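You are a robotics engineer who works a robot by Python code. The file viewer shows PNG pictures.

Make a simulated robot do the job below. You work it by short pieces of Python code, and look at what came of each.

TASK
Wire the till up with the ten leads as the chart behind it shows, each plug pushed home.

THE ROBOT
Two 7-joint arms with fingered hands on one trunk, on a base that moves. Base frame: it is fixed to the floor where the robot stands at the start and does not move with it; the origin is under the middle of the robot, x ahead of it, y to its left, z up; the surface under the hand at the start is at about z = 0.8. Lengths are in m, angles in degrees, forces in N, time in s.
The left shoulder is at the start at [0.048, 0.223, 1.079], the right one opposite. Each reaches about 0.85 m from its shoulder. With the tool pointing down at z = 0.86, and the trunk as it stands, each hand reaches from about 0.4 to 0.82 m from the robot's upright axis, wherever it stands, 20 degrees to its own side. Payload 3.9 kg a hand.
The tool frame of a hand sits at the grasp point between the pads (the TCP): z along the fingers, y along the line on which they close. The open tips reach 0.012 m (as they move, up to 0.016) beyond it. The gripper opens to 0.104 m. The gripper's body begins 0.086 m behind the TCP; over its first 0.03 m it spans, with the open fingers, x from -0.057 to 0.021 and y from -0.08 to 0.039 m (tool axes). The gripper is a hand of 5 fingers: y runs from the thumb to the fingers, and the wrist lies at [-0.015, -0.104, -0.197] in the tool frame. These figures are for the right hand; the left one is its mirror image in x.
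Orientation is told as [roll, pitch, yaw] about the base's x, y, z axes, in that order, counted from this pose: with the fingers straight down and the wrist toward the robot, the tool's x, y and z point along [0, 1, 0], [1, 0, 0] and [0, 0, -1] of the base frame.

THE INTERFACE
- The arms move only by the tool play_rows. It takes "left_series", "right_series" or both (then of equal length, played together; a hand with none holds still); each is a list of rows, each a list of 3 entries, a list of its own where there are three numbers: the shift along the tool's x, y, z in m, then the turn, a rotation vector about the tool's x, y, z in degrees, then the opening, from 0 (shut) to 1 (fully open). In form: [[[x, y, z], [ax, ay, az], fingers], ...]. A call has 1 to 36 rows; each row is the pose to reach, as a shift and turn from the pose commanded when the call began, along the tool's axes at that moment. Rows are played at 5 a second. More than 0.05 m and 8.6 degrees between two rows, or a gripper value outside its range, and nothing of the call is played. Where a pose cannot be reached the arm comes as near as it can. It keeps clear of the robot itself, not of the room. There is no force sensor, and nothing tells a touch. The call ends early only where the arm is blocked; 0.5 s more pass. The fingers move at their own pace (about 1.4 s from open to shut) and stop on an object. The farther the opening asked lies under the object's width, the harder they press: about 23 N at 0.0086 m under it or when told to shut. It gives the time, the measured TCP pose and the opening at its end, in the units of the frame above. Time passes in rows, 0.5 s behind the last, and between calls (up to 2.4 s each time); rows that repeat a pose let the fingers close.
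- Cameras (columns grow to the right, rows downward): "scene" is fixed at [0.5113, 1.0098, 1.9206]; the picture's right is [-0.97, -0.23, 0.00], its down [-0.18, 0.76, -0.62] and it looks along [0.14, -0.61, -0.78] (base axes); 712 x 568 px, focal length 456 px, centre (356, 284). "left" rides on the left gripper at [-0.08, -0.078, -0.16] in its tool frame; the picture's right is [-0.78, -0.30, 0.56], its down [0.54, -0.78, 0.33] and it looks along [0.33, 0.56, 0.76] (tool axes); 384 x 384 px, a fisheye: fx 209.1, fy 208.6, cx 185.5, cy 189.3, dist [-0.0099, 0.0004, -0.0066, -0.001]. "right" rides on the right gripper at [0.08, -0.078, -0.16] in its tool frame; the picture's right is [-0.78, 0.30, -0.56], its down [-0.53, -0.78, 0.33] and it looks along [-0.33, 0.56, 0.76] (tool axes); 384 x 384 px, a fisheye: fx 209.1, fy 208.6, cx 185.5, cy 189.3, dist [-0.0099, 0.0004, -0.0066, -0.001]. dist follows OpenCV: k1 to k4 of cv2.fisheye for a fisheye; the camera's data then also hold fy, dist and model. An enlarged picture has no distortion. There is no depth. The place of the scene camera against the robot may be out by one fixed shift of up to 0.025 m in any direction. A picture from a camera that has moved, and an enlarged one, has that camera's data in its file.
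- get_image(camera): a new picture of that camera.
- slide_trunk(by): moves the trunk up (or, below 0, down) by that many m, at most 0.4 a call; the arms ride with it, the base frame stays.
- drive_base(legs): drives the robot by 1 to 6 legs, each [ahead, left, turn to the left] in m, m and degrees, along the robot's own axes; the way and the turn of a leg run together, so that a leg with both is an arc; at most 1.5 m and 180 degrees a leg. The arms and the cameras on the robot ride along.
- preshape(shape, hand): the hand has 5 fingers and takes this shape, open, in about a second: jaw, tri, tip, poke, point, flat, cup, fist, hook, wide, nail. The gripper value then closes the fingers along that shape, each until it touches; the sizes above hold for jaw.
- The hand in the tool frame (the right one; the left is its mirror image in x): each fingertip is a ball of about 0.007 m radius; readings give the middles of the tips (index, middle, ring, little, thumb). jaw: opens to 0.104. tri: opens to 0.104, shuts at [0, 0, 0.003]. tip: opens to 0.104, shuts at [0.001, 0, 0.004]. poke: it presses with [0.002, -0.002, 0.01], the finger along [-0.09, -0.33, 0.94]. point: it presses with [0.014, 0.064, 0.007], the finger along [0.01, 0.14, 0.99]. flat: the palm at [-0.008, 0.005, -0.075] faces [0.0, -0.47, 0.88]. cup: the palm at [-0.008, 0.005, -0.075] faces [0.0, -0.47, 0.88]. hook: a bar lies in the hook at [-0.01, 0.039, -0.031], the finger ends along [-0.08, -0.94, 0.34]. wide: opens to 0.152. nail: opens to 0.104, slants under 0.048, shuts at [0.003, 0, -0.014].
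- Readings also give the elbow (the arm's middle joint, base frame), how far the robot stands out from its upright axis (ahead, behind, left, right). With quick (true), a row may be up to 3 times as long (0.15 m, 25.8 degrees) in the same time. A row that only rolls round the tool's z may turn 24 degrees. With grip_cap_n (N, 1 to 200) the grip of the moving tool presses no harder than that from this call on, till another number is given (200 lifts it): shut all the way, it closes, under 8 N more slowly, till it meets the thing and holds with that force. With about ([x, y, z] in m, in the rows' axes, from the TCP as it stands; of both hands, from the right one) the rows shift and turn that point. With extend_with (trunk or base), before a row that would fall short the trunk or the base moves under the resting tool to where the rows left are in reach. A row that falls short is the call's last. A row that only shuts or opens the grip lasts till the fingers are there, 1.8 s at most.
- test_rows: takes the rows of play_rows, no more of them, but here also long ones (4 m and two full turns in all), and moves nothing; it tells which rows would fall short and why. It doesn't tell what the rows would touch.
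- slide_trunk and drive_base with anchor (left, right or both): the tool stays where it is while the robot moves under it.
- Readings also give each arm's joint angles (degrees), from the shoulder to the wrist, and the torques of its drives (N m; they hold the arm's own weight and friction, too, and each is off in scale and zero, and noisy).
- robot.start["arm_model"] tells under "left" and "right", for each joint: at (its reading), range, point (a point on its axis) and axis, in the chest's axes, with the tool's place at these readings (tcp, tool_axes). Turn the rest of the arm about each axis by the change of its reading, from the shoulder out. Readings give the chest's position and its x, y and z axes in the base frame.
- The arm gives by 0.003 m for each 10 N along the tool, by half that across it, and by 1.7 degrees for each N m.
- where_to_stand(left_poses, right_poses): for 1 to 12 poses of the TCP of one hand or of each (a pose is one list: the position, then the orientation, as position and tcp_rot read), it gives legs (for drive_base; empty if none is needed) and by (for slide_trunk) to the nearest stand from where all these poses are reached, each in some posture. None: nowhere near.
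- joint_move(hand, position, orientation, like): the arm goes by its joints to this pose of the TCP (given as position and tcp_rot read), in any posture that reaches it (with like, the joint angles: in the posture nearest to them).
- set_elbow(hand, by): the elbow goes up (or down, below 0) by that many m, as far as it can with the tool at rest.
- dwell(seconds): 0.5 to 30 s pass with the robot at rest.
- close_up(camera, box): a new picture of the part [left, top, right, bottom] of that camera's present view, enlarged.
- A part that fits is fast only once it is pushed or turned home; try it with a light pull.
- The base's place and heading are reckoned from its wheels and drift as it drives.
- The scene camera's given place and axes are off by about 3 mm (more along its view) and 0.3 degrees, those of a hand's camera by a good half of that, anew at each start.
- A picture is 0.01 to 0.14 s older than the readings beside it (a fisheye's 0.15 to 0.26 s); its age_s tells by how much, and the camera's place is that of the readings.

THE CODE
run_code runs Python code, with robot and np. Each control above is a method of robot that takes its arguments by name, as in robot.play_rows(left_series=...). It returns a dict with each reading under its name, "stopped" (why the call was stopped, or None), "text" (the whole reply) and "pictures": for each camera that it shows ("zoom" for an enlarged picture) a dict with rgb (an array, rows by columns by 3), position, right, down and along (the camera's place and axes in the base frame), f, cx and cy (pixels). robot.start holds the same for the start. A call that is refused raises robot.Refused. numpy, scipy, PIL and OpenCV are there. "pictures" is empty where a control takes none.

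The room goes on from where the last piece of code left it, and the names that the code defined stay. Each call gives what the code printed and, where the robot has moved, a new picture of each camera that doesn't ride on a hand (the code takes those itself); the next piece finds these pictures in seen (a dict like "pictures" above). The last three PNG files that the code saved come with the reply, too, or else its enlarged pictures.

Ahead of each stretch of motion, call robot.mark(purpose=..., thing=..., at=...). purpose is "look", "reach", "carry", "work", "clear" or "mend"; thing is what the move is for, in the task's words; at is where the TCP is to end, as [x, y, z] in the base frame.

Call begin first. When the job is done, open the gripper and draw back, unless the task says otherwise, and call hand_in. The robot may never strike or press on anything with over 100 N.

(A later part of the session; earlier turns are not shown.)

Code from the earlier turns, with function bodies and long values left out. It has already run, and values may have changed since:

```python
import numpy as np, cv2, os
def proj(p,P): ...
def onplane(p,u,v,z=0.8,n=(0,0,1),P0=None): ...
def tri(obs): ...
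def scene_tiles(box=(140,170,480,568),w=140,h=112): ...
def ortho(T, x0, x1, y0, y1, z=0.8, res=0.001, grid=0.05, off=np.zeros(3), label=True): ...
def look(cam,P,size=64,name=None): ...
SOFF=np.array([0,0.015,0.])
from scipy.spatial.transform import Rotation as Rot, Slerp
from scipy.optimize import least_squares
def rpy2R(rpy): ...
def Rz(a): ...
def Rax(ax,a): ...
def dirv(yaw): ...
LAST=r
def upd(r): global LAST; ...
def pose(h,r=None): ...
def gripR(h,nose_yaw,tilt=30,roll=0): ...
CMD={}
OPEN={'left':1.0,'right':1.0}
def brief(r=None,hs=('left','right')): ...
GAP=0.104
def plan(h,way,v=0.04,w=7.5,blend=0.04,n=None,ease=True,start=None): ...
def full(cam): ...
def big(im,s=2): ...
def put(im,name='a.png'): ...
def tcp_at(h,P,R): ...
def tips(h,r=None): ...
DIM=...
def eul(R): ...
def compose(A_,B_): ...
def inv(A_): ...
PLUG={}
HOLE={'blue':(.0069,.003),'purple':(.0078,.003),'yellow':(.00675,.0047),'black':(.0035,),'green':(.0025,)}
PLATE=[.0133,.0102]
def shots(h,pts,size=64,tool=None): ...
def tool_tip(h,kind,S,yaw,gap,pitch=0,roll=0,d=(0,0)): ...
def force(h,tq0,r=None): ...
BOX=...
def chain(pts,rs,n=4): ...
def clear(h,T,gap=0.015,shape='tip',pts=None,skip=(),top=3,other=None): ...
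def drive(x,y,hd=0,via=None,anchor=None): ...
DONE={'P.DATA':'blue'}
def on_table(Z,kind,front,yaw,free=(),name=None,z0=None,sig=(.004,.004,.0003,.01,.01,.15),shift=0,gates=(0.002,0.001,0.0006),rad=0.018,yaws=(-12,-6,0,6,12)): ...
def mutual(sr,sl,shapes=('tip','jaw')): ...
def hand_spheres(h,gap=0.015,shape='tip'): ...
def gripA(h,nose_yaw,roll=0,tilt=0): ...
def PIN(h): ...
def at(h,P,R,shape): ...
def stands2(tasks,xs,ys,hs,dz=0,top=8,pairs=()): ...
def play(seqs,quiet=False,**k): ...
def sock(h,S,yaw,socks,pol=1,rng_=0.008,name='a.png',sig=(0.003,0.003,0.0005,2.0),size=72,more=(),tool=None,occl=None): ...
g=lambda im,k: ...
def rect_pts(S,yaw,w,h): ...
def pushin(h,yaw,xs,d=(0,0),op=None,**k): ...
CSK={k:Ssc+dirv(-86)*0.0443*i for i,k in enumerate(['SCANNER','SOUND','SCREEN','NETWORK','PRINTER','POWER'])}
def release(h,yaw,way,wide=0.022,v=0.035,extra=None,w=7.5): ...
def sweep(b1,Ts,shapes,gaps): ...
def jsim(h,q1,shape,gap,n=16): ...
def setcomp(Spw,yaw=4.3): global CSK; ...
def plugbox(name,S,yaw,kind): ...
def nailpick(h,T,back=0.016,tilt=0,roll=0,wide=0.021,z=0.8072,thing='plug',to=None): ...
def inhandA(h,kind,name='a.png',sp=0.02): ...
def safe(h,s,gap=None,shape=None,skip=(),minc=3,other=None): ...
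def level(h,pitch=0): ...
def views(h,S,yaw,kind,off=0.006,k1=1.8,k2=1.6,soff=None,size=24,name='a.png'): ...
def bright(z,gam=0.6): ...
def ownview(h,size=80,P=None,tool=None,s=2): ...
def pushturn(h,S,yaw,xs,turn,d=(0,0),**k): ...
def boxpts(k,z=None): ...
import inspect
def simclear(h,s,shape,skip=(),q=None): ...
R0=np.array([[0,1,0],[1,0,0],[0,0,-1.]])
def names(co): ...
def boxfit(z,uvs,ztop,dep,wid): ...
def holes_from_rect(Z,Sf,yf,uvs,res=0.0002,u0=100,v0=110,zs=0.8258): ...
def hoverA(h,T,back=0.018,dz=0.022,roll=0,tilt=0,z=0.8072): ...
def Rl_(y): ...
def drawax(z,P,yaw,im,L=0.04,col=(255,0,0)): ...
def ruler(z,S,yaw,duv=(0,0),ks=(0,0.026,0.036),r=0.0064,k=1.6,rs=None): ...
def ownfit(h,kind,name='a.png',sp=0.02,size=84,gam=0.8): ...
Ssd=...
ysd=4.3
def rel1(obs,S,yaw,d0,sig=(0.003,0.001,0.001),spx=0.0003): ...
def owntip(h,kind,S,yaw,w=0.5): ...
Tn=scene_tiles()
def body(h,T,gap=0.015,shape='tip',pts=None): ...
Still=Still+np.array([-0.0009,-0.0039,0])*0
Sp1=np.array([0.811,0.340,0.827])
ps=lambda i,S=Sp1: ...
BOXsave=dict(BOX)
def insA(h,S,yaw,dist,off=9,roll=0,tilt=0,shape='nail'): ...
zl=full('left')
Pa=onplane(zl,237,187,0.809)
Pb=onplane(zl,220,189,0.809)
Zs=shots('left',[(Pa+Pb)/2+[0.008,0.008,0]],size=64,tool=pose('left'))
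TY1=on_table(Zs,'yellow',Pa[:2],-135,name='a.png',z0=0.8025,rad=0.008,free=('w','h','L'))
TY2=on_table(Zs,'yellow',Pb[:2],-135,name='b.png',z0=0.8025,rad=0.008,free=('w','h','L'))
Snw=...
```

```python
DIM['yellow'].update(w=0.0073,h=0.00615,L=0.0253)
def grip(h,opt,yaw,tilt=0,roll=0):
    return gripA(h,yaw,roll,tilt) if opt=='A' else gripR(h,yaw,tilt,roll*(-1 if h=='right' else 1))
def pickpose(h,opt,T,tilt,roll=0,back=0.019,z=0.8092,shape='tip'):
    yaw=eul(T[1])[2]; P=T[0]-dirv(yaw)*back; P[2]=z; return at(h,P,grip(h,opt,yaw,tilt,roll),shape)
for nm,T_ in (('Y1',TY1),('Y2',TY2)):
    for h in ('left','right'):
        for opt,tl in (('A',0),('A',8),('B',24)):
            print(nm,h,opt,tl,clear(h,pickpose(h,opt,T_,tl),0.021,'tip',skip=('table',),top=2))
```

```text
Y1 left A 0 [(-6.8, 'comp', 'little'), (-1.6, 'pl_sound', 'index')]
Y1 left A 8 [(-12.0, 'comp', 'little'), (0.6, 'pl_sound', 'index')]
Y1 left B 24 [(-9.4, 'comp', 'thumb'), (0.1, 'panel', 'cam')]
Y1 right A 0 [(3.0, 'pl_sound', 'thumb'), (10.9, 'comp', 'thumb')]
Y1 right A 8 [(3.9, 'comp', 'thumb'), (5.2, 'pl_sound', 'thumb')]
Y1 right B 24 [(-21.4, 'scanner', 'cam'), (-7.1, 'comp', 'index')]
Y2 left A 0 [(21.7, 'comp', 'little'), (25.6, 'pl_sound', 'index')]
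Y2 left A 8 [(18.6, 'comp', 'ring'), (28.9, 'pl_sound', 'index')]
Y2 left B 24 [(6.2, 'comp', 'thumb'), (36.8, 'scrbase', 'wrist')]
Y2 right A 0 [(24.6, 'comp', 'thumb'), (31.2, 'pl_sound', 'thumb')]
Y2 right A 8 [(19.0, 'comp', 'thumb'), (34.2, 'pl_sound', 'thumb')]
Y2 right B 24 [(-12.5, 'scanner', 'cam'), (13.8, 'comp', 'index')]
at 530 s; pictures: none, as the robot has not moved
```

```python
Tg=pickpose('left','A',TY2,8,back=0.020)
robot.mark(purpose='reach',thing='yellow lead',at=[float(v) for v in Tg[0]])
r=upd(robot.preshape(shape='tip',hand='left')); OPEN['left']=1.0
s=plan('left',[(np.array([0.735,0.63,0.91]),rpy2R([0,0,0]),0.4,0.03),(Tg[0]+[0,0,0.05],Tg[1],0.023/GAP,0.015),(Tg[0]+[0,0,0.024],Tg[1],0.023/GAP)],w=8.3)
if safe('left',s):
    play({'left':s})
    Zs=shots('left',[TY2[0]-dirv(-122)*0.008],size=84,tool=CMD['left'])
    TY2b=on_table(Zs,'yellow',TY2[0][:2],eul(TY2[1])[2],name='a.png',z0=0.8025,rad=0.005)
    print(tips('left')[[0,4]])
```

```text
left 14 rows; clear (19.7, 'comp', 'ring', 13) q [  99.   54. -102.   71.  122.  -52.  -35.] OK
left [0.7681 0.6432 0.8352] [-8.1, -0.3, -32.5] gap 0.021 q [  98   54 -100   72  121  -51  -34] elb [0.4  0.75 1.07] err mm [-0.8 -1.1 -1.4] deg 0.3
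yellow front [0.7575 0.6303 0.8088] rpy [  -0.4    0.1 -122.1] (267, 0.12, array([], dtype=float64)) {}
[[0.7829 0.6333 0.8319]
 [0.7516 0.6532 0.8321]]
at 536 s; pictures: scene, a.png
```

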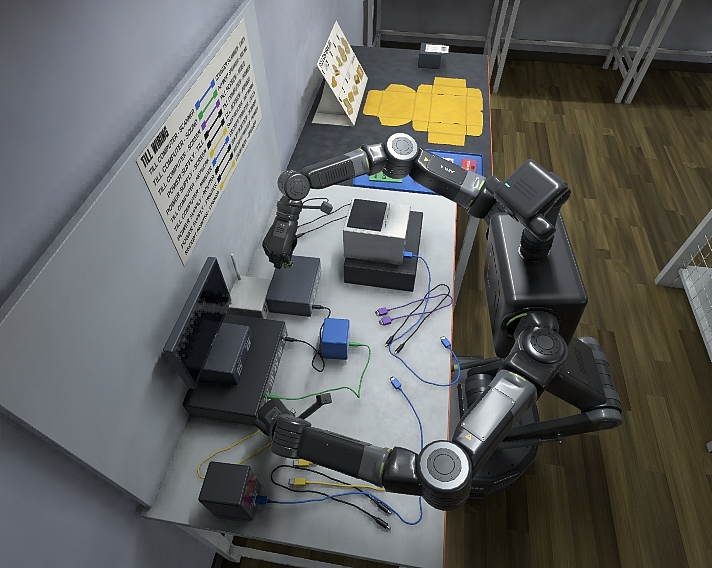

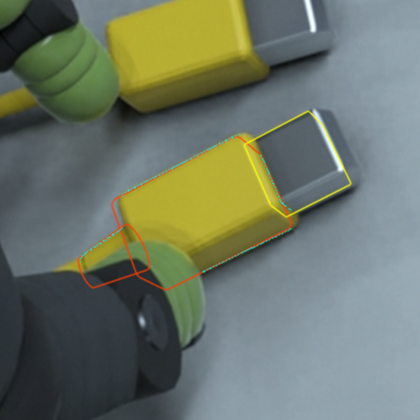

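```python
def tippick(h,opt,T,tilt,back=0.020,side=0.0,wide=0.022,z=0.8090,roll=0,thing='plug',to=None,lift=0.022):
    yaw=eul(T[1])[2]; Tg=pickpose(h,opt,T,tilt,roll,back,z); Tg=(Tg[0]+dirv(yaw+90)*side,Tg[1]); tq0=np.array(LAST[h+'_joint torques'])
    play({h:plan(h,[(Tg[0]+[0,0,0.012],Tg[1],wide/GAP,0.004),(Tg[0],Tg[1],wide/GAP)],n=4)},quiet=True)
    print('down: force',force(h,tq0),'tips z',np.round(tips(h)[[0,4],2],4),'lag',np.round((pose(h)[0]-Tg[0])*1000,1))
    p,R=CMD[h]; robot.mark(purpose='carry',thing=thing,at=[float(x) for x in (p if to is None else to)])
    play({h:[(p,R,0.0)]},grip_cap_n=8,quiet=True); Tp=pose(h)
    u=lambda d:(p+np.array([0,0,d]),R,0.0)
    play({h:[u(0.0),u(0.007),u(0.015),u(lift)]},grip_cap_n=200,quiet=True)
    print('gap',LAST[h+'_finger_gap'],LAST[h+'_fingertips'][0],LAST[h+'_fingertips'][4])
    PLUG[h]=compose(inv(Tp),(T[0]+dirv(yaw+90)*side,T[1]))
tippick('left','A',TY2b,8,side=-0.002,thing='yellow lead',to=Snw-dirv(4.4)*0.02)
T=ownfit('left','yellow',sp=0.08)
```

```text
down: force [-0.3  1.  -2. ] tips z [0.8088 0.809 ] lag [-0.2 -0.2 -0.3]
gap 0.0098 [-0.0007, 0.0111, 0.0041] [0.0012, -0.0132, 0.0026]
yellow front [0.7514 0.632  0.831 ] rpy [  -4.7    3.1 -126.7] (342, 0.4) pinch in plug frame [-22.7   1.2  -1.1]
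at 543 s; pictures: scene, a.png
```

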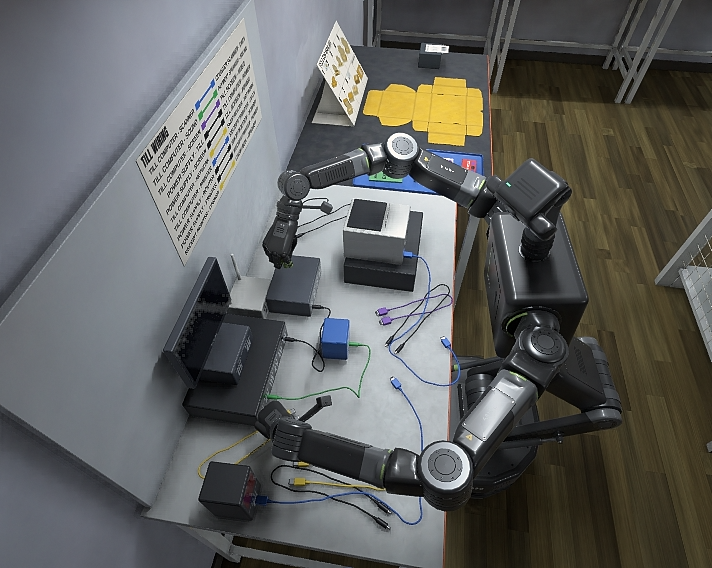

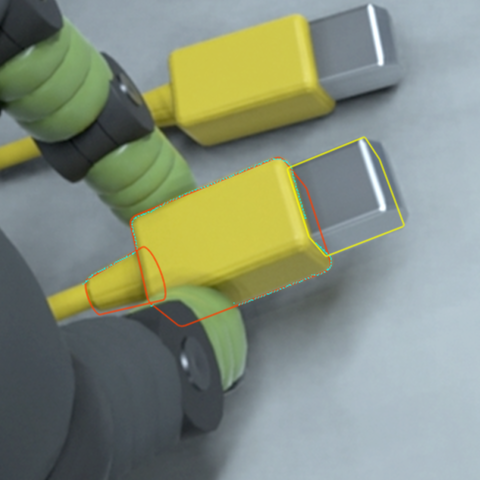

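```python
zs_=look('scene',np.array([0.76,0.49,0.84])-SOFF,90); zr=shots('right',[np.array([0.76,0.49,0.84])],size=110,tool=pose('right'))[0]
put(np.hstack([g(zs_['rgb'],1.4),cv2.resize(g(zr['rgb'],1.2),(568,568))]))
```

```text
at 546 s; pictures: a.png
```

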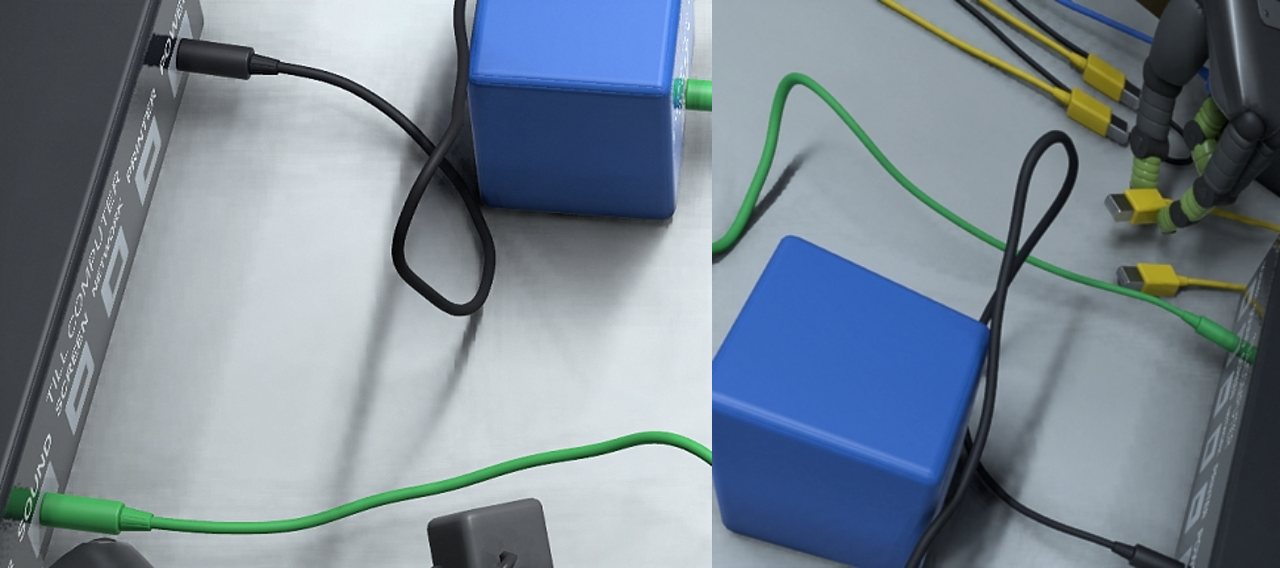

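```python
zs2=dict(zs_); zs2['position']=np.array(zs_['position'])+SOFF
k=384/568
for a,b in [((462,310),(1075-712,165)),((400,255),(1052-712,135)),((490,255),(1045-712,225))]:
    print(tri([(zs2,a[0],a[1]),(zr,b[0]*k,b[1]*k)]))
print('green kink',tri([(zs2,705,455),(zr,(793-712)*k,78*k)]))
```

```text
(array([0.7212, 0.5262, 0.9045]), [np.float64(0.012268294113336548), np.float64(0.012268294113336662)])
(array([0.7268, 0.5171, 0.9201]), [np.float64(0.0032711037597004393), np.float64(0.003271103759700611)])
(array([0.7212, 0.4984, 0.8901]), [np.float64(0.012713916758048536), np.float64(0.012713916758048751)])
green kink (array([0.6246, 0.5307, 0.8575]), [np.float64(0.004827021440548335), np.float64(0.004827021440548605)])
at 546 s; pictures: none, as the robot has not moved
```

```python
DIM['yellow']['Ln']=0.013
Snw=np.array([0.8503,0.4960,0.8257]); ynw=4.4
Tt=tool_tip('left','yellow',Snw,ynw,0.010); print(eul(Tt[1]@R0.T),clear('left',tool_tip('left','yellow',Snw,ynw,-0.013),0.01,'tip',top=4))
p,R=CMD['left']
def slerp(Ra,Rb,t): return Rot.from_rotvec(Rot.from_matrix(Rb@Ra.T).as_rotvec()*t).as_matrix()@Ra
s=plan('left',[(p+[0,-0.005,0.045],slerp(R,Tt[1],0.1),0.0,0.02),(np.array([0.795,0.57,0.89]),slerp(R,Tt[1],0.6),0.0,0.03),(Tt[0]+[0,0,0.04],Tt[1],0.0,0.02),(Tt[0],Tt[1],0.0)],w=8.3)
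robot.mark(purpose='carry',thing='yellow lead',at=[float(x) for x in Tt[0]])
sr=plan('right',[(np.array([0.88,0.19,0.965]),rpy2R([0,0,81]),0.0)],n=len(s))
mutual(sr,s,('tip','tip'))
if safe('left',s,gap=0.01) and safe('right',sr):
    play({'left':s,'right':sr})
    T=ownfit('left','yellow',name='b.png',sp=0.08)
    V=views('left',Snw,ynw,'yellow',off=0.014)
```

```text
[-11.4  -4.4  99. ] [(13.9, 'comp', 'thumb'), (17.2, 'table', 'thumb'), (38.3, 'speaker', 'palm'), (47.0, 'pl_pcpower', 'thumb')]
mutual (123.0, 'other wrist', 'index')
left 19 rows; clear (17.2, 'table', 'thumb', 18) q [ 102.   10. -113.   69.   72. -101.  151.] OK
right 19 rows; clear (77.3, 'paper', 'arm', 0) q [ 114.   32. -108.   60.  135.  -64.  -51.] OK
left [0.8045 0.4957 0.8272] [-11.3, -4.6, 98.8] gap 0.0099 q [ 103   10 -113   70   71 -101  150] elb [0.56 0.56 1.1 ] err mm [ 0.4  1.3 -0.8] deg 0.3
right [0.8807 0.1893 0.9639] [0.0, 0.0, 80.9] gap 0.0003 q [ 114   32 -107   61  134  -64  -50] elb [ 0.62 -0.08  1.16] err mm [ 0.7 -0.7 -1.1] deg 0.1
yellow front [0.8274 0.4955 0.8252] rpy [-1.6  3.4  9.8] (388, 0.25) pinch in plug frame [-21.8   1.5  -1.4]
at 555 s; pictures: scene, b.png, a.png
```

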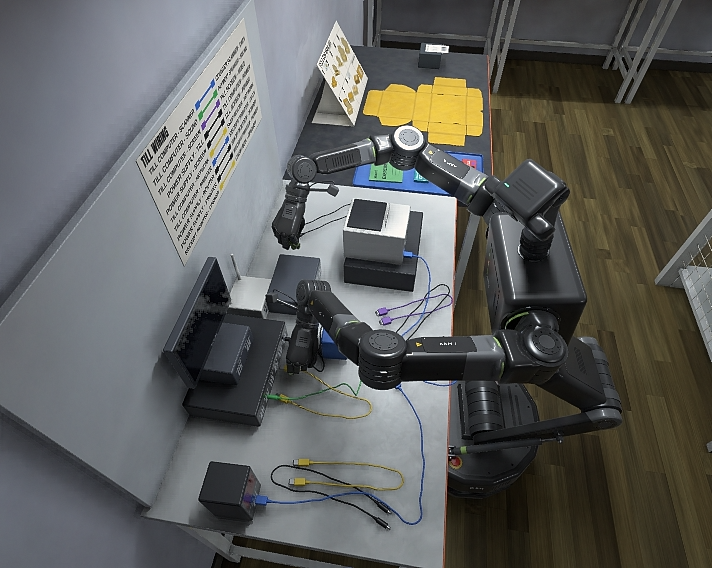

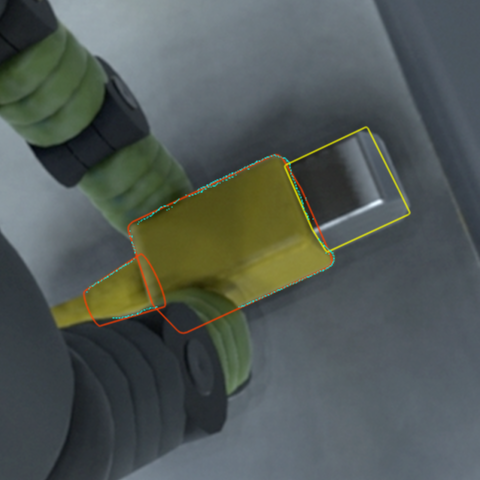

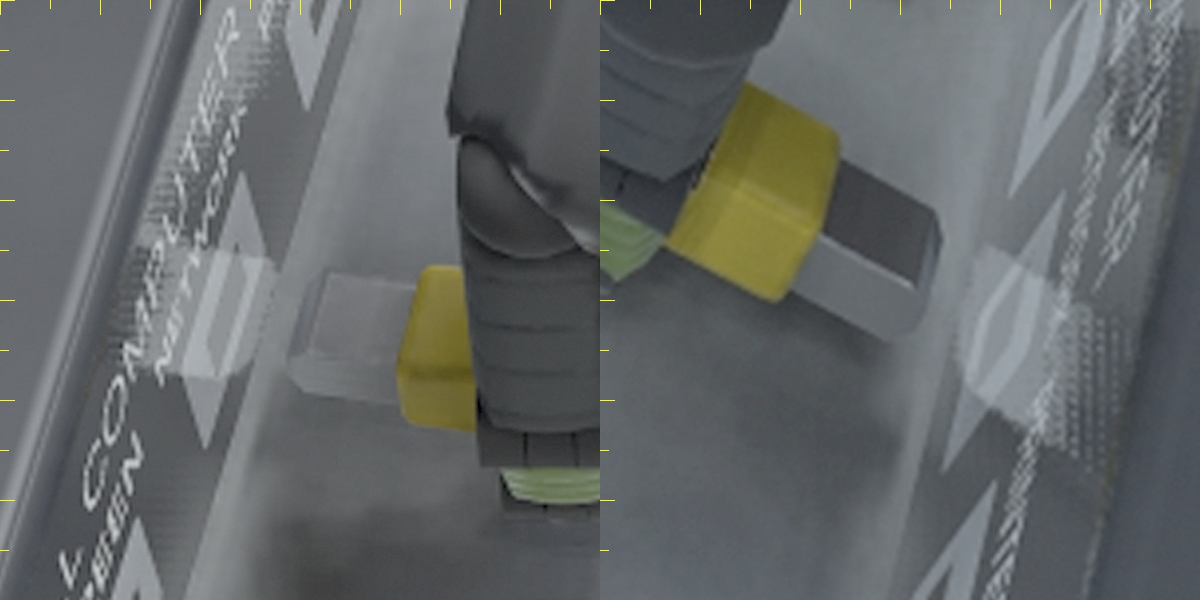

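```python
def nosefit(obs,S,yaw,kind,rp0=(0,0,0),rs=(3,4,3),Lp=None,d0=None,ds=None,show=True,name='a.png'):
    """obs: (view, hole uv, [((rear0/front1, side +1 left/-1 right, +1 top/-1 bottom), uv),...]). angles relative to the socket"""
    D=DIM[kind]; Q=Rz(yaw); Lp=Lp or D['Ln']-0.002
    def pts(x,keys):
        Rp=Q@Rot.from_euler('xyz',x[3:6],degrees=True).as_matrix(); c0=S+Q@x[:3]*0.001   # centre of the prism's front
        return np.array([c0+Rp@np.array([(k[0]-1)*x[6],k[1]*x[7],k[2]*x[8]])*0.001 for k in keys])
    def f(x):
        r=[]
        for z,hh,L in obs:
            uv=proj(z,pts(x,[k for k,_ in L]))-proj(z,S)+np.array(hh,float)
            r+=list((uv-np.array([u for _,u in L],float)).ravel()/2.0)
        r+=list((x[3:6]-np.array(rp0))/np.array(rs))+[(x[6]-Lp*1000)/1.0,(x[7]-D['wn']*1000)/0.3,(x[8]-D['hn']*1000)/0.3]
        if d0 is not None: r+=list((x[:3]-np.array(d0)*1000)/np.array(ds))
        return np.array(r)
    s=least_squares(f,np.r_[-10,0,0,rp0,Lp*1000,D['wn']*1000,D['hn']*1000]); x=s.x; C=np.sqrt(np.diag(np.linalg.inv(s.jac.T@s.jac)))
    print('prism front (in,left,up) mm',np.round(x[:3],1),'rpy',np.round(x[3:6],1),'+-',np.round(C[:6],1),'dims',np.round(x[6:],1),'rms px',round(float(np.sqrt(np.mean(s.fun**2))*2),1))
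    if show:
        ims=[]
        for z,hh,L in obs:
            im=(255*(np.clip(z['rgb']/255.*1.1,0,1))**0.6).astype(np.uint8).copy(); P=lambda X:np.round((proj(z,X)-proj(z,S)+np.array(hh))*8).astype(np.int32)
            for e in (0,1): cv2.polylines(im,[P(pts(x,[(e,1,1),(e,-1,1),(e,-1,-1),(e,1,-1)]))],True,(255,0,0),1,cv2.LINE_AA,3)
            for a in (1,-1):
                for b in (1,-1): cv2.polylines(im,[P(pts(x,[(0,a,b),(1,a,b)]))],False,(255,0,0),1,cv2.LINE_AA,3)
            for wh in (PLATE,HOLE[kind]): cv2.polylines(im,[P(rect_pts(S,yaw,*wh))],True,(0,255,0),1,cv2.LINE_AA,3)
            ims.append(im)
        put(np.hstack(ims),name)
    return x
x=nosefit([(V[0],(224,310),[((1,-1,1),(328,272)),((1,1,1),(305,345)),((1,1,-1),(303,389)),((0,-1,1),(420,282)),((0,1,-1),(402,404))]),
 (V[1],(402.5,331),[((0,1,1),(239,158)),((1,1,1),(336,209)),((1,-1,1),(316,286)),((0,-1,1),(220,233)),((1,-1,-1),(291,343)),((0,-1,-1),(192,289))])],Snw,ynw,'yellow',rp0=(-1.6,3.4,5.4))
```

```text
prism front (in,left,up) mm [-10.7   0.5  -0.3] rpy [ 4.5 -4.8  1.4] +- [0.1 0.1 0.1 1.2 0.7 0.6] dims [11.   5.4  4.3] rms px 2.2
at 555 s; pictures: a.png
```

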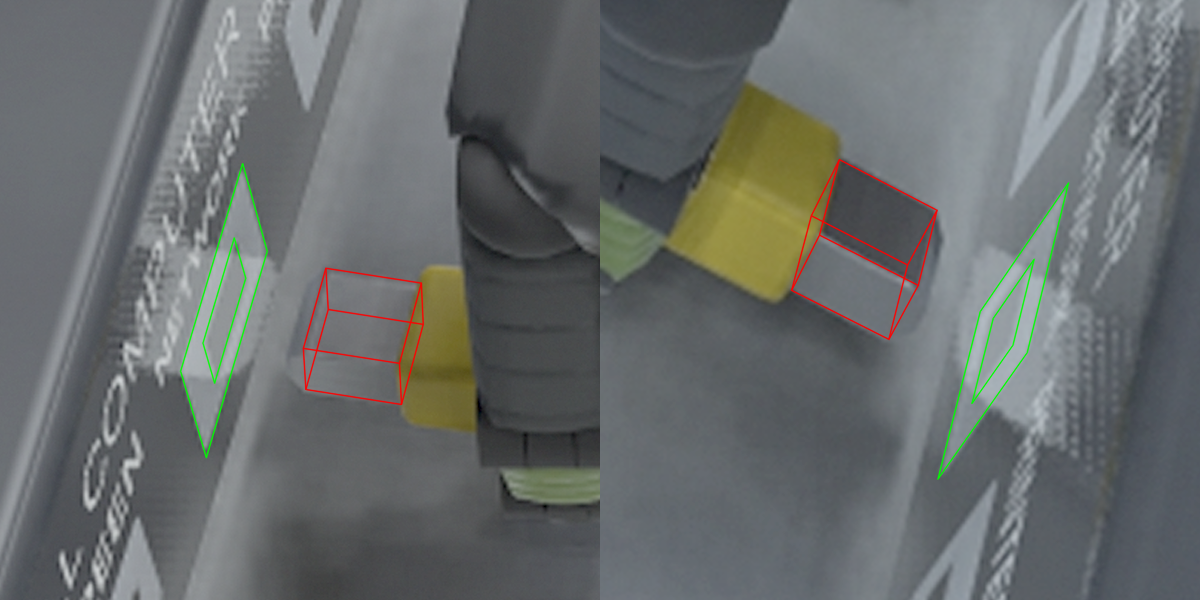

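```python
def align(h,S,yaw,x,target,n=4,gainrot=1.0,**k):
    """x from nosefit; bring the prism front to target (in,left,up) mm, square"""
    Q=Rz(yaw); c0=S+Q@x[:3]*0.001; Rp=Q@Rot.from_euler('xyz',np.array(x[3:6])*gainrot,degrees=True).as_matrix(); D=Q@Rp.T
    pm=pose(h)[0]; p,R=CMD[h]; c1=S+Q@np.array(target,float)*0.001
    pn=p+(c1+D@(pm-c0)-pm)
    return play({h:plan(h,[(pn,D@R,OPEN[h])],n=n)},**k)
robot.mark(purpose='work',thing='yellow lead',at=[float(x) for x in CMD['left'][0]+dirv(ynw)*0.022])
tqA=np.array(LAST['left_joint torques'])
align('left',Snw,ynw,x,(-4.5,0,0))
V=views('left',Snw,ynw,'yellow',off=0.008)
```

```text
left [0.8111 0.4962 0.8301] [-6.6, -0.2, 97.2] gap 0.0099 q [ 102   11 -110   66   74 -100  143] elb [0.55 0.57 1.1 ] err mm [ 0.5  0.6 -0.9] deg 0.2
at 557 s; pictures: scene, a.png
```

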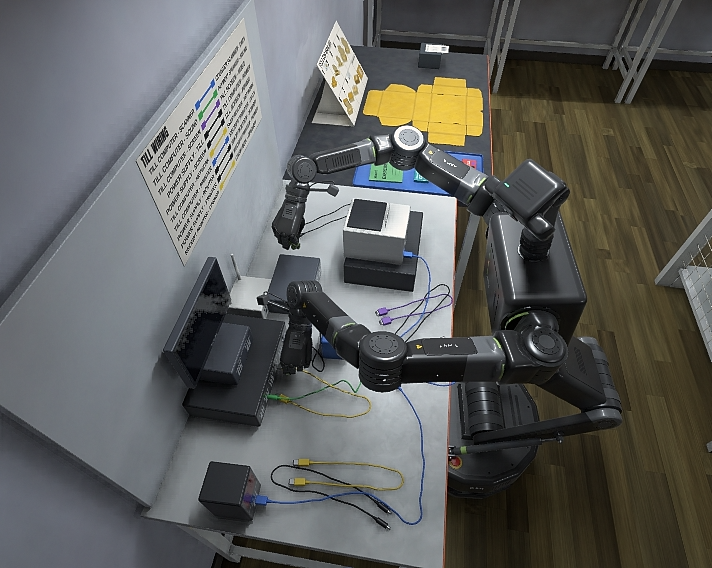

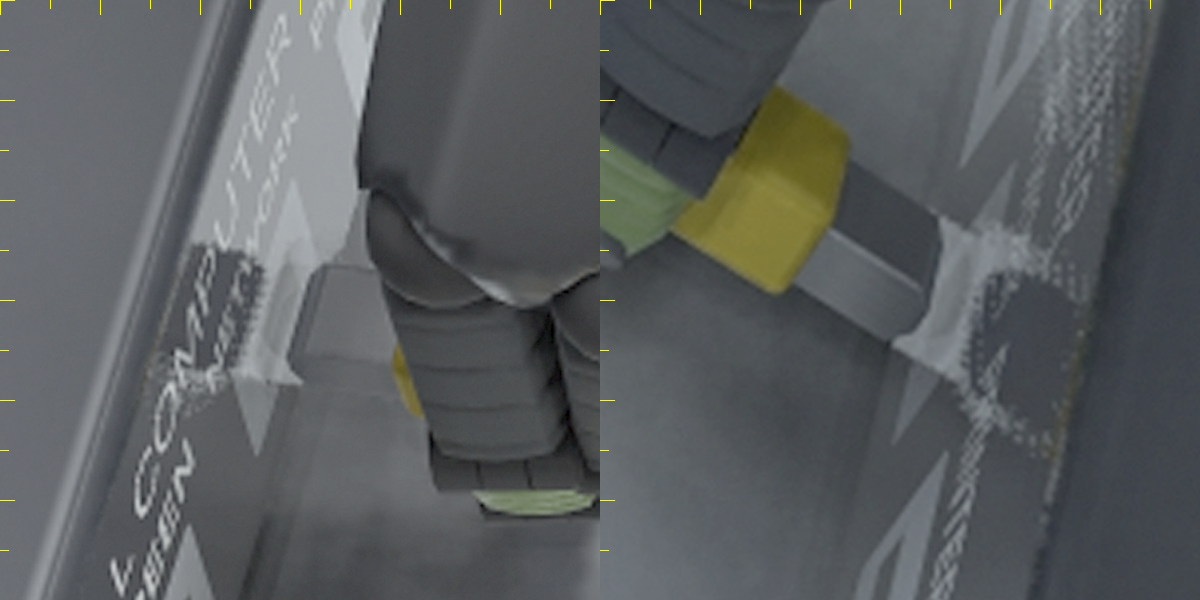

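```python
x=nosefit([(V[0],(275.5,317),[((1,-1,1),(328,266)),((1,1,1),(303,349)),((1,1,-1),(304,386))]),
 (V[1],(352,302),[((0,1,1),(247,153)),((1,1,1),(338,215)),((1,-1,1),(321,288)),((0,-1,1),(229,229)),((1,-1,-1),(293,342)),((0,-1,-1),(196,283))])],Snw,ynw,'yellow',rs=(2,2,2))
```

```text
prism front (in,left,up) mm [-4.7  0.3  0.1] rpy [ 0.9 -1.4  0.3] +- [0.1 0.1 0.1 1.1 0.8 0.7] dims [10.9  5.7  4. ] rms px 2.4
at 557 s; pictures: a.png
```

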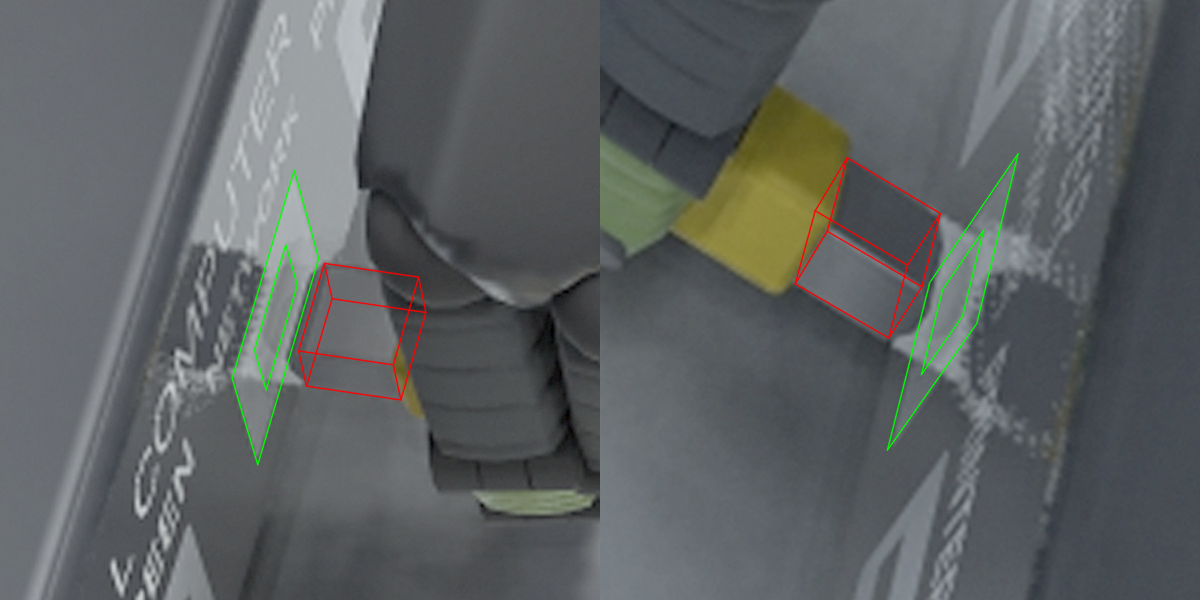

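```python
pA=pose('left')[0].copy()
pushin('left',ynw,[0.003,0.006,0.009,0.012,0.015,0.017],d=(-0.0002,0))
V=views('left',Snw,ynw,'yellow',off=0.008)
```

```text
force [11.8 -1.1 -1.5] moved mm [12.1 -0.2  0.2] lag mm [-4.4  0.5 -0.7] tips [-0.0007, 0.0111, 0.0041] [0.0024, -0.0123, 0.0023]
at 562 s; pictures: scene, a.png
```

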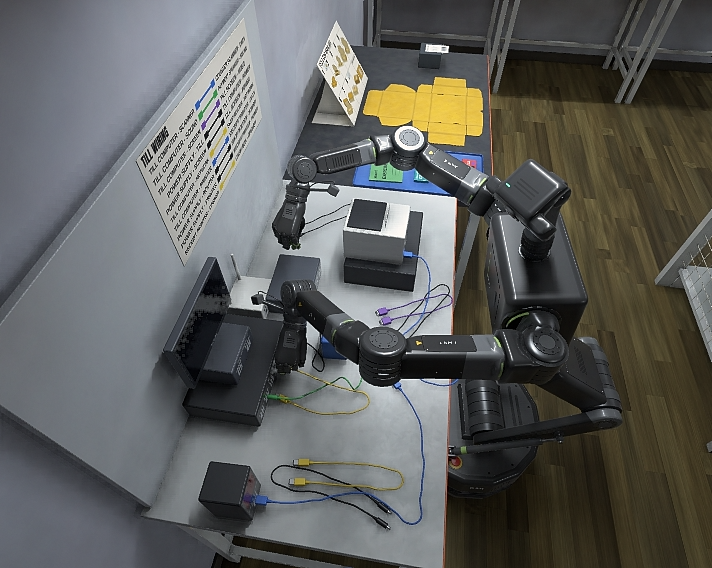

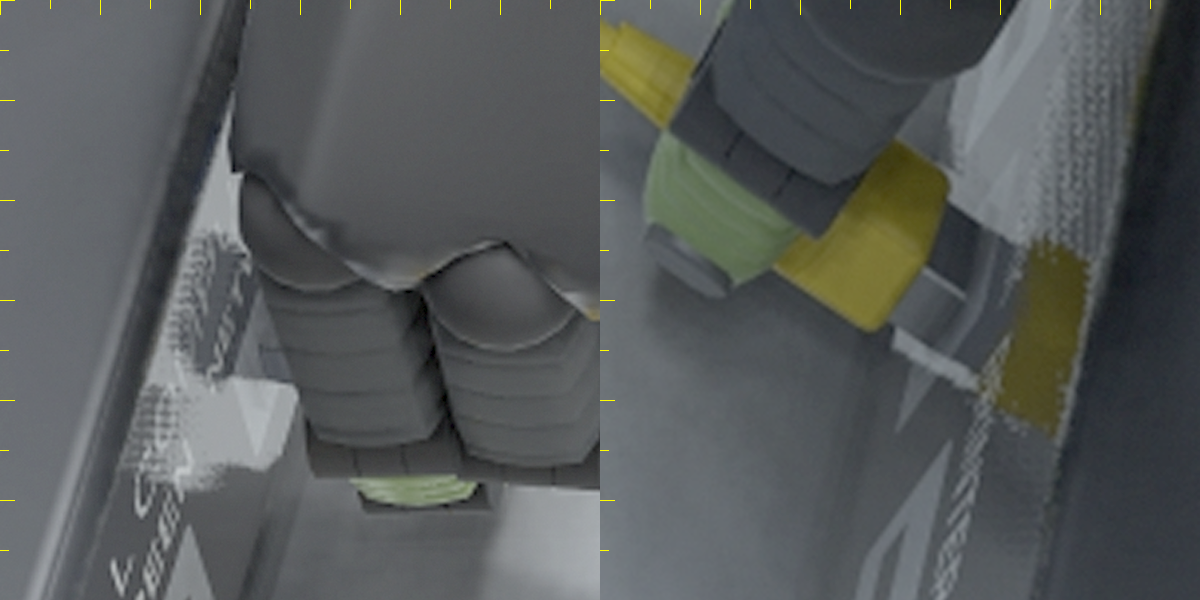

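```python
pushturn('left',Snw,ynw,[0.003,0.006,0.009,0.011],2.5)
print('total',np.round(Rz(ynw).T@force('left',tqA),1))
V=views('left',Snw,ynw,'yellow',off=0.008)
```

```text
force [ 3.7 -0.9  0.4] moved mm [ 9.9 -1.2  0. ] lag mm [-5.3  0.5 -0.7] tips [-0.0008, 0.0119, 0.0042] [0.0054, -0.011, 0.0018]
total [16.  -2.1 -0.7]
at 567 s; pictures: scene, a.png
```

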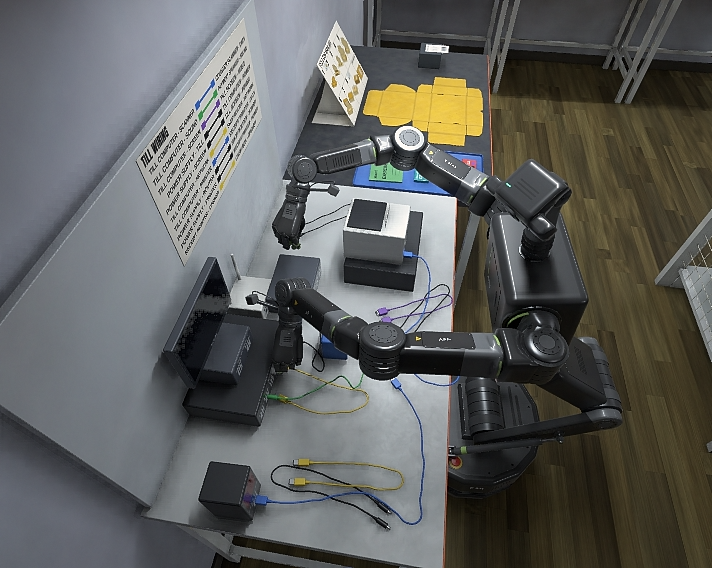

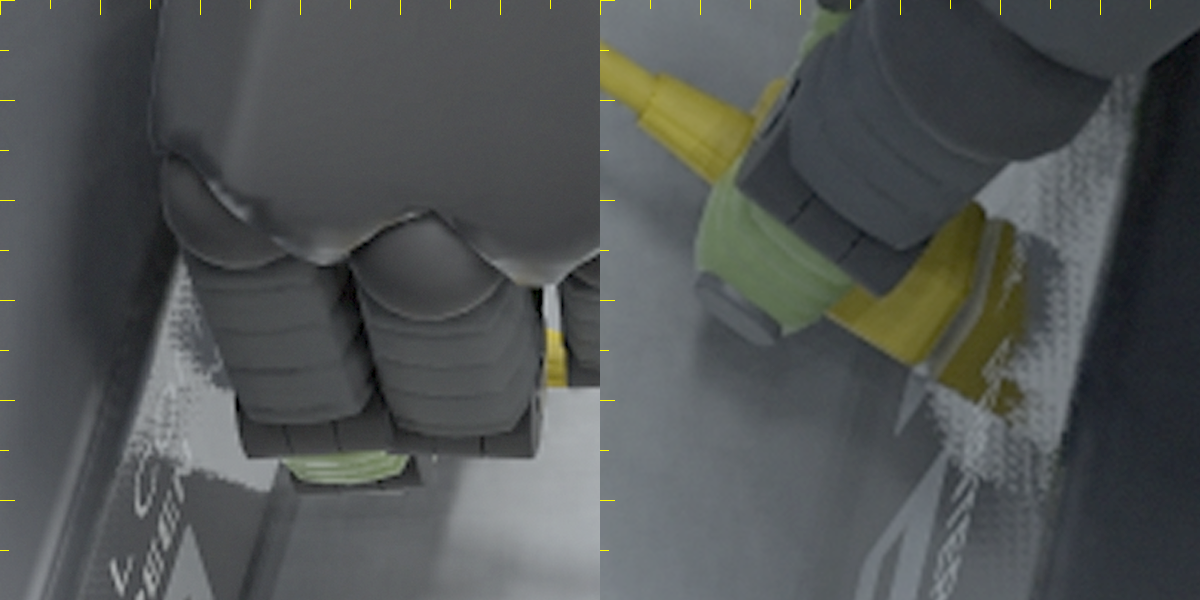

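```python
robot.mark(purpose='clear',thing='yellow lead',at=[0.66,0.33,0.94])
s=release('left',ynw,[(np.array([0.805,0.49,0.92]),Rl_(98),0.026/GAP,0.02),(np.array([0.74,0.41,0.95]),Rl_(100),0.028/GAP,0.03),(np.array([0.64,0.33,0.94]),Rl_(105),0.028/GAP)],wide=0.024)
mutual([CMD['right']+(0.0,)]*len(s),s,('tip','tip'))
if safe('left',s):
    play({'left':s})
    V2=views('left',Snw,ynw,'yellow',off=0.010,name='a.png')
    put(g(big(full('left')['rgb'],2),1.2),'b.png')
    zs_=look('scene',np.array([0.72,0.55,0.81])-SOFF,130); put(g(zs_['rgb'],1.3),'c.png')
```

```text
mutual (95.3, 'other wrist', 'cam')
left 14 rows; clear (9.0, 'comp', 'thumb', 0) q [ 134.   -6. -122.   89.  125.  -99.  169.] OK
left [0.6406 0.33   0.9401] [-0.2, -0.1, 105.0] gap 0.0291 q [ 130   -3 -115   89  120 -104  173] elb [0.52 0.48 1.24] err mm [0.6 0.  0.1] deg 0.2
at 574 s; pictures: scene, a.png, b.png, c.png
```

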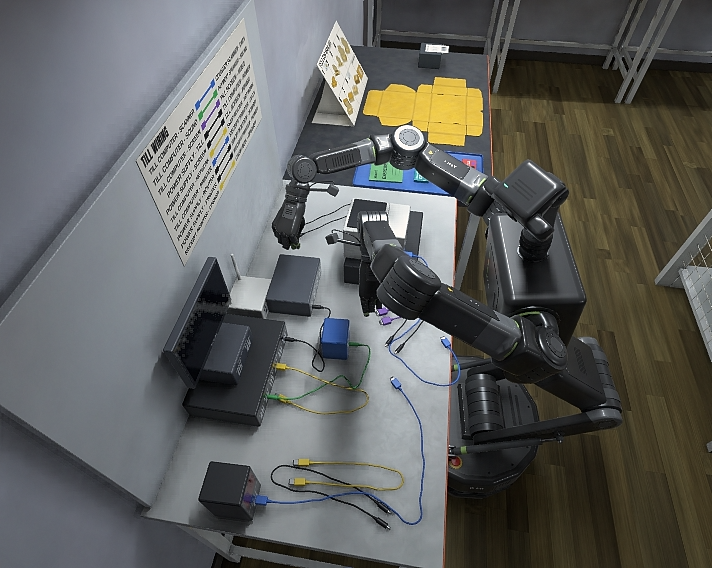

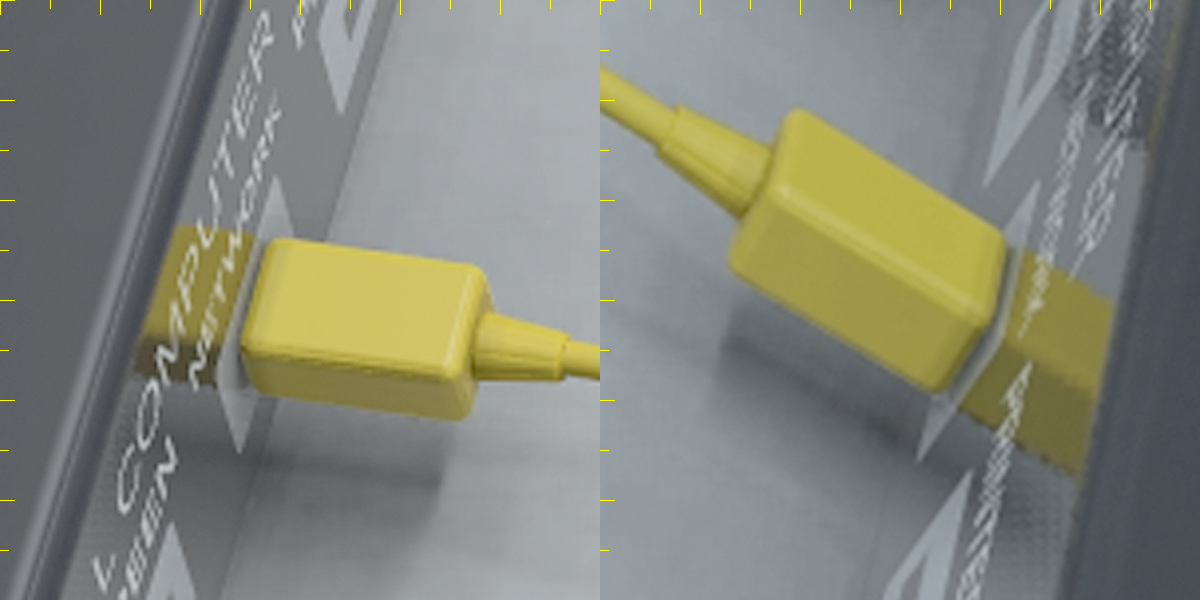

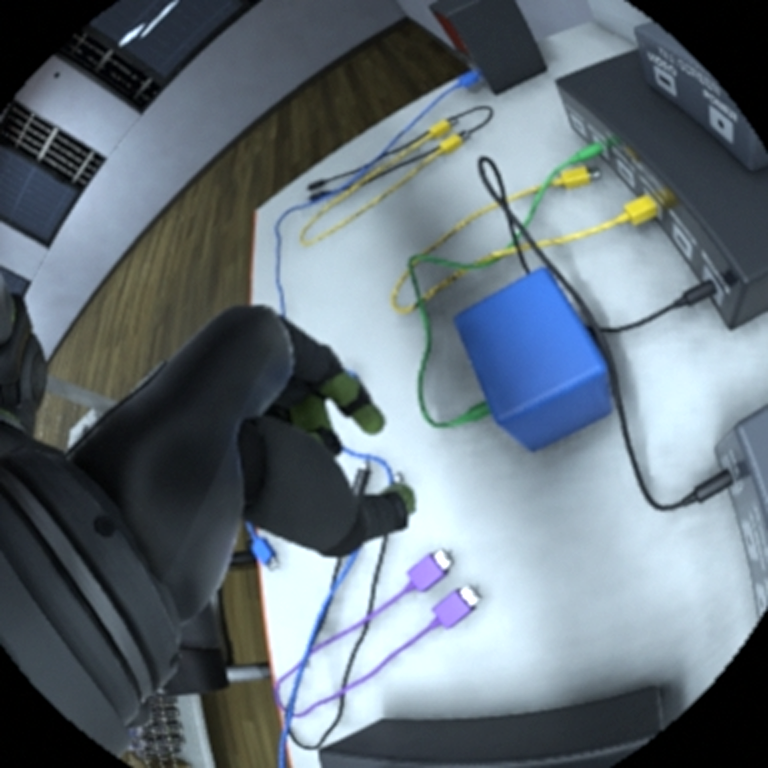

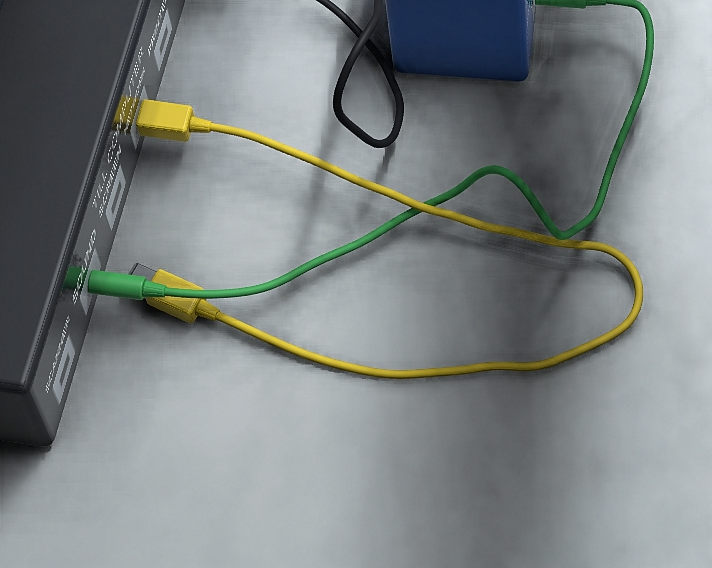

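```python
DONE['PC.NETWORK']='yellow'; plugbox('net',Snw,ynw,'yellow')
zl=full('left')
Pa=onplane(zl,218.5,281,0.809); Pb=onplane(zl,233,299,0.809); Pc=onplane(zl,134,279,0.809); print(Pa,Pb,Pc)
Zs=shots('left',[(Pa+Pb)/2-[0.008,0.004,0]],size=72,tool=pose('left'))
TP1=on_table(Zs,'purple',Pa[:2],28,name='a.png',z0=0.8025,rad=0.008,free=('w','h','L'))
TP2=on_table(Zs,'purple',Pb[:2],28,name=None,z0=0.8025,rad=0.008,free=('w','h','L'))
zs_=look('scene',np.array([0.48,0.32,0.81])-SOFF,110); zs2=dict(zs_); zs2['position']=np.array(zs_['position'])+SOFF
put(g(ortho([zs2],0.36,0.66,0.12,0.52,z=0.808,res=0.0005),1.25),'b.png')
```

```text
[0.6025 0.2795 0.809 ] [0.6222 0.2493 0.809 ] [0.4213 0.2972 0.809 ]
purple front [0.602  0.2786 0.8077] rpy [-0.1  0.  31.7] (222, 0.15, array([], dtype=float64)) {'w': 10.27, 'h': 4.85, 'L': 25.58}
purple front [0.6176 0.2469 0.8077] rpy [-0.1 -0.2 33.3] (250, 0.13, array([], dtype=float64)) {'w': 10.44, 'h': 3.96, 'L': 23.09}
at 578 s; pictures: a.png, b.png
```

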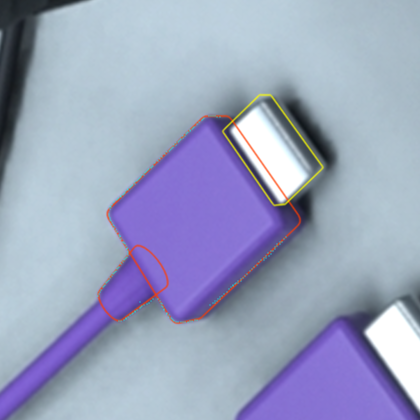

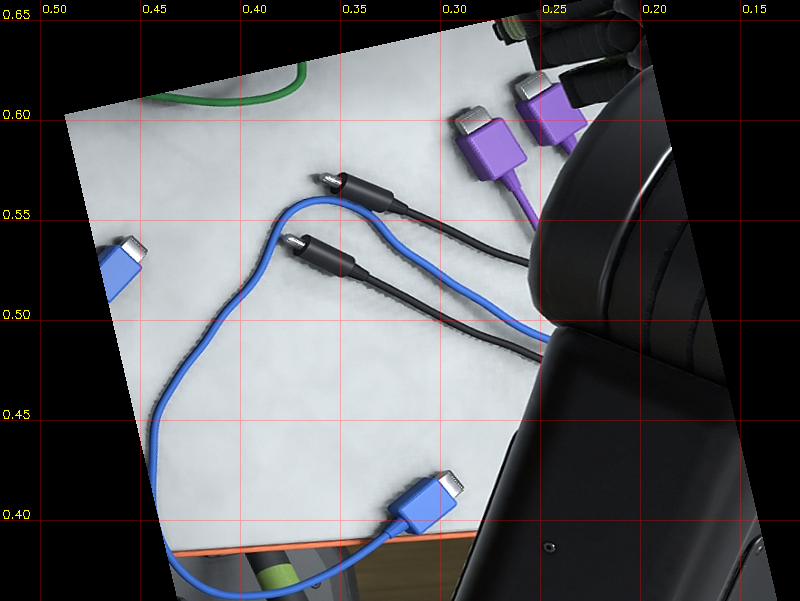

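```python
DIM['purple'].update(w=0.0104,h=0.005,L=0.0257)
TB2=(np.array([0.4175,0.2965,0.808]),Rz(-52))
Tg=pickpose('left','A',TB2,7); print(Tg[0])
Tg2=(Tg[0]+[0,0,0.12],Tg[1])
stands2([('left',Tg,'tip'),('left',Tg2,'tip')],[-0.1,-0.05,0.0,0.05,0.1],[0.0,0.1,0.2,0.3],[0,10,20],top=14)
print('purple')
Tp=pickpose('left','A',TP1,7); Ts=at('left',CSK['SCREEN']-dirv(4.3)*0.03,grip('left','A',4.3,7),'tip')
print(clear('left',Tp,0.028,'tip'),clear('left',Ts,0.028,'tip'))
stands2([('left',Tp,'tip'),('left',Ts,'tip')],[0.15,0.2,0.24,0.28],[0.05,0.12,0.18,0.24],[10,20,30],top=8)
```

```text
[0.4052 0.3122 0.8126]
40 [-0.1  0.  20. ] [40 40] [216. 322.]
37 [-0.1  0.1 20. ] [38. 37.] [215. 325.]
34 [-0.1  0.  10. ] [35. 34.] [215. 320.]
34 [-0.1  0.1 10. ] [35. 34.] [214. 322.]
32 [-0.1  0.2 10. ] [32. 34.] [213. 325.]
32 [-0.05  0.   20.  ] [33. 32.] [213. 319.]
31 [-0.05  0.1  20.  ] [32. 31.] [214. 322.]
30 [-0.1  0.2  0. ] [30. 30.] [212. 325.]
29 [-0.05  0.2  20.  ] [29. 30.] [213. 325.]
29 [-0.05  0.2  10.  ] [30. 29.] [212. 325.]
29 [-0.1  0.2 20. ] [29. 29.] [211. 319.]
26 [-0.05  0.3   0.  ] [26. 31.] [210. 328.]
26 [-0.1  0.   0. ] [27. 26.] [216. 317.]
25 [-0.1  0.1  0. ] [26. 25.] [208. 318.]
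purple
[(-5.4, 'printer', 'wrist'), (1.8, 'table', 'index'), (26.1, 'paper', 'wrist')] [(3.2, 'pl_net', 'thumb'), (3.4, 'pl_sound', 'index'), (18.2, 'comp', 'index')]
20 [ 0.28  0.05 10.  ] [20. 28.] [ 50. 111.]
18 [ 0.28  0.12 20.  ] [18. 28.] [ 50. 113.]
18 [ 0.24  0.12 10.  ] [18. 28.] [ 50. 113.]
14 [ 0.24  0.05 10.  ] [14. 30.] [ 50. 109.]
14 [ 0.28  0.05 20.  ] [14. 32.] [ 50. 110.]
13 [ 0.2   0.18 10.  ] [13. 27.] [ 50. 111.]
12 [ 0.28  0.12 30.  ] [12. 26.] [ 51. 108.]
12 [ 0.24  0.12 20.  ] [12. 29.] [ 51. 109.]
at 578 s; pictures: none, as the robot has not moved
```

```python
b1=(-0.04,0.262,10.3)
sweep(b1,{'left':CMD['left'],'right':CMD['right']},{'left':'tip','right':'tip'},{'left':0.028,'right':0})
robot.mark(purpose='reach',thing='blue lead',at=[float(v) for v in Tg[0]])
drive(*b1); brief()
s=plan('left',[(Tg[0]+[0,0,0.07],Tg[1],0.027/GAP,0.02),(Tg[0]+[0,0,0.035],Tg[1],0.027/GAP)],w=8.3)
mutual([CMD['right']+(0.0,)]*len(s),s,('tip','tip'))
if safe('left',s):
    play({'left':s})
    Zs=shots('left',[TB2[0]-dirv(-52)*0.008],size=90,tool=CMD['left'])
    TB2b=on_table(Zs,'blue',TB2[0][:2],-52,name='a.png',z0=0.8025,rad=0.018)
```

```text
sweep left (53.9, 'speaker', 'index')
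sweep right (30.4, 'printer', 'thumb')
base [-0.0453, 0.2606, 10.1] None
left [0.3628 0.3551 0.9405] [-0.1, -0.1, 105.1] gap 0.0291 q [ 129   -3 -115   89  120 -104  173] elb [0.25 0.5  1.24] err mm [0. 0. 0.] deg 0.0
right [0.6008 0.2149 0.9652] [0.0, 0.2, 80.8] gap 0.0003 q [ 115   32 -108   61  135  -64  -51] elb [ 0.34 -0.06  1.16] err mm [0. 0. 0.] deg 0.0
mutual (75.2, 'other cam', 'cam')
left 11 rows; clear (36.8, 'table', 'index', 10) q [ 126.   -1. -123.  110.   75.  -72.  143.] OK
left [0.4022 0.3108 0.848 ] [-7.0, 0.1, 38.1] gap 0.0291 q [ 119    3 -116  110   70  -81  140] elb [0.27 0.54 1.19] err mm [-3.  -1.4  0.4] deg 0.1
blue front [0.4201 0.2949 0.8079] rpy [  0.1  -0.2 -51.3] (305, 0.13, array([], dtype=float64)) {}
at 585 s; pictures: scene, a.png
```

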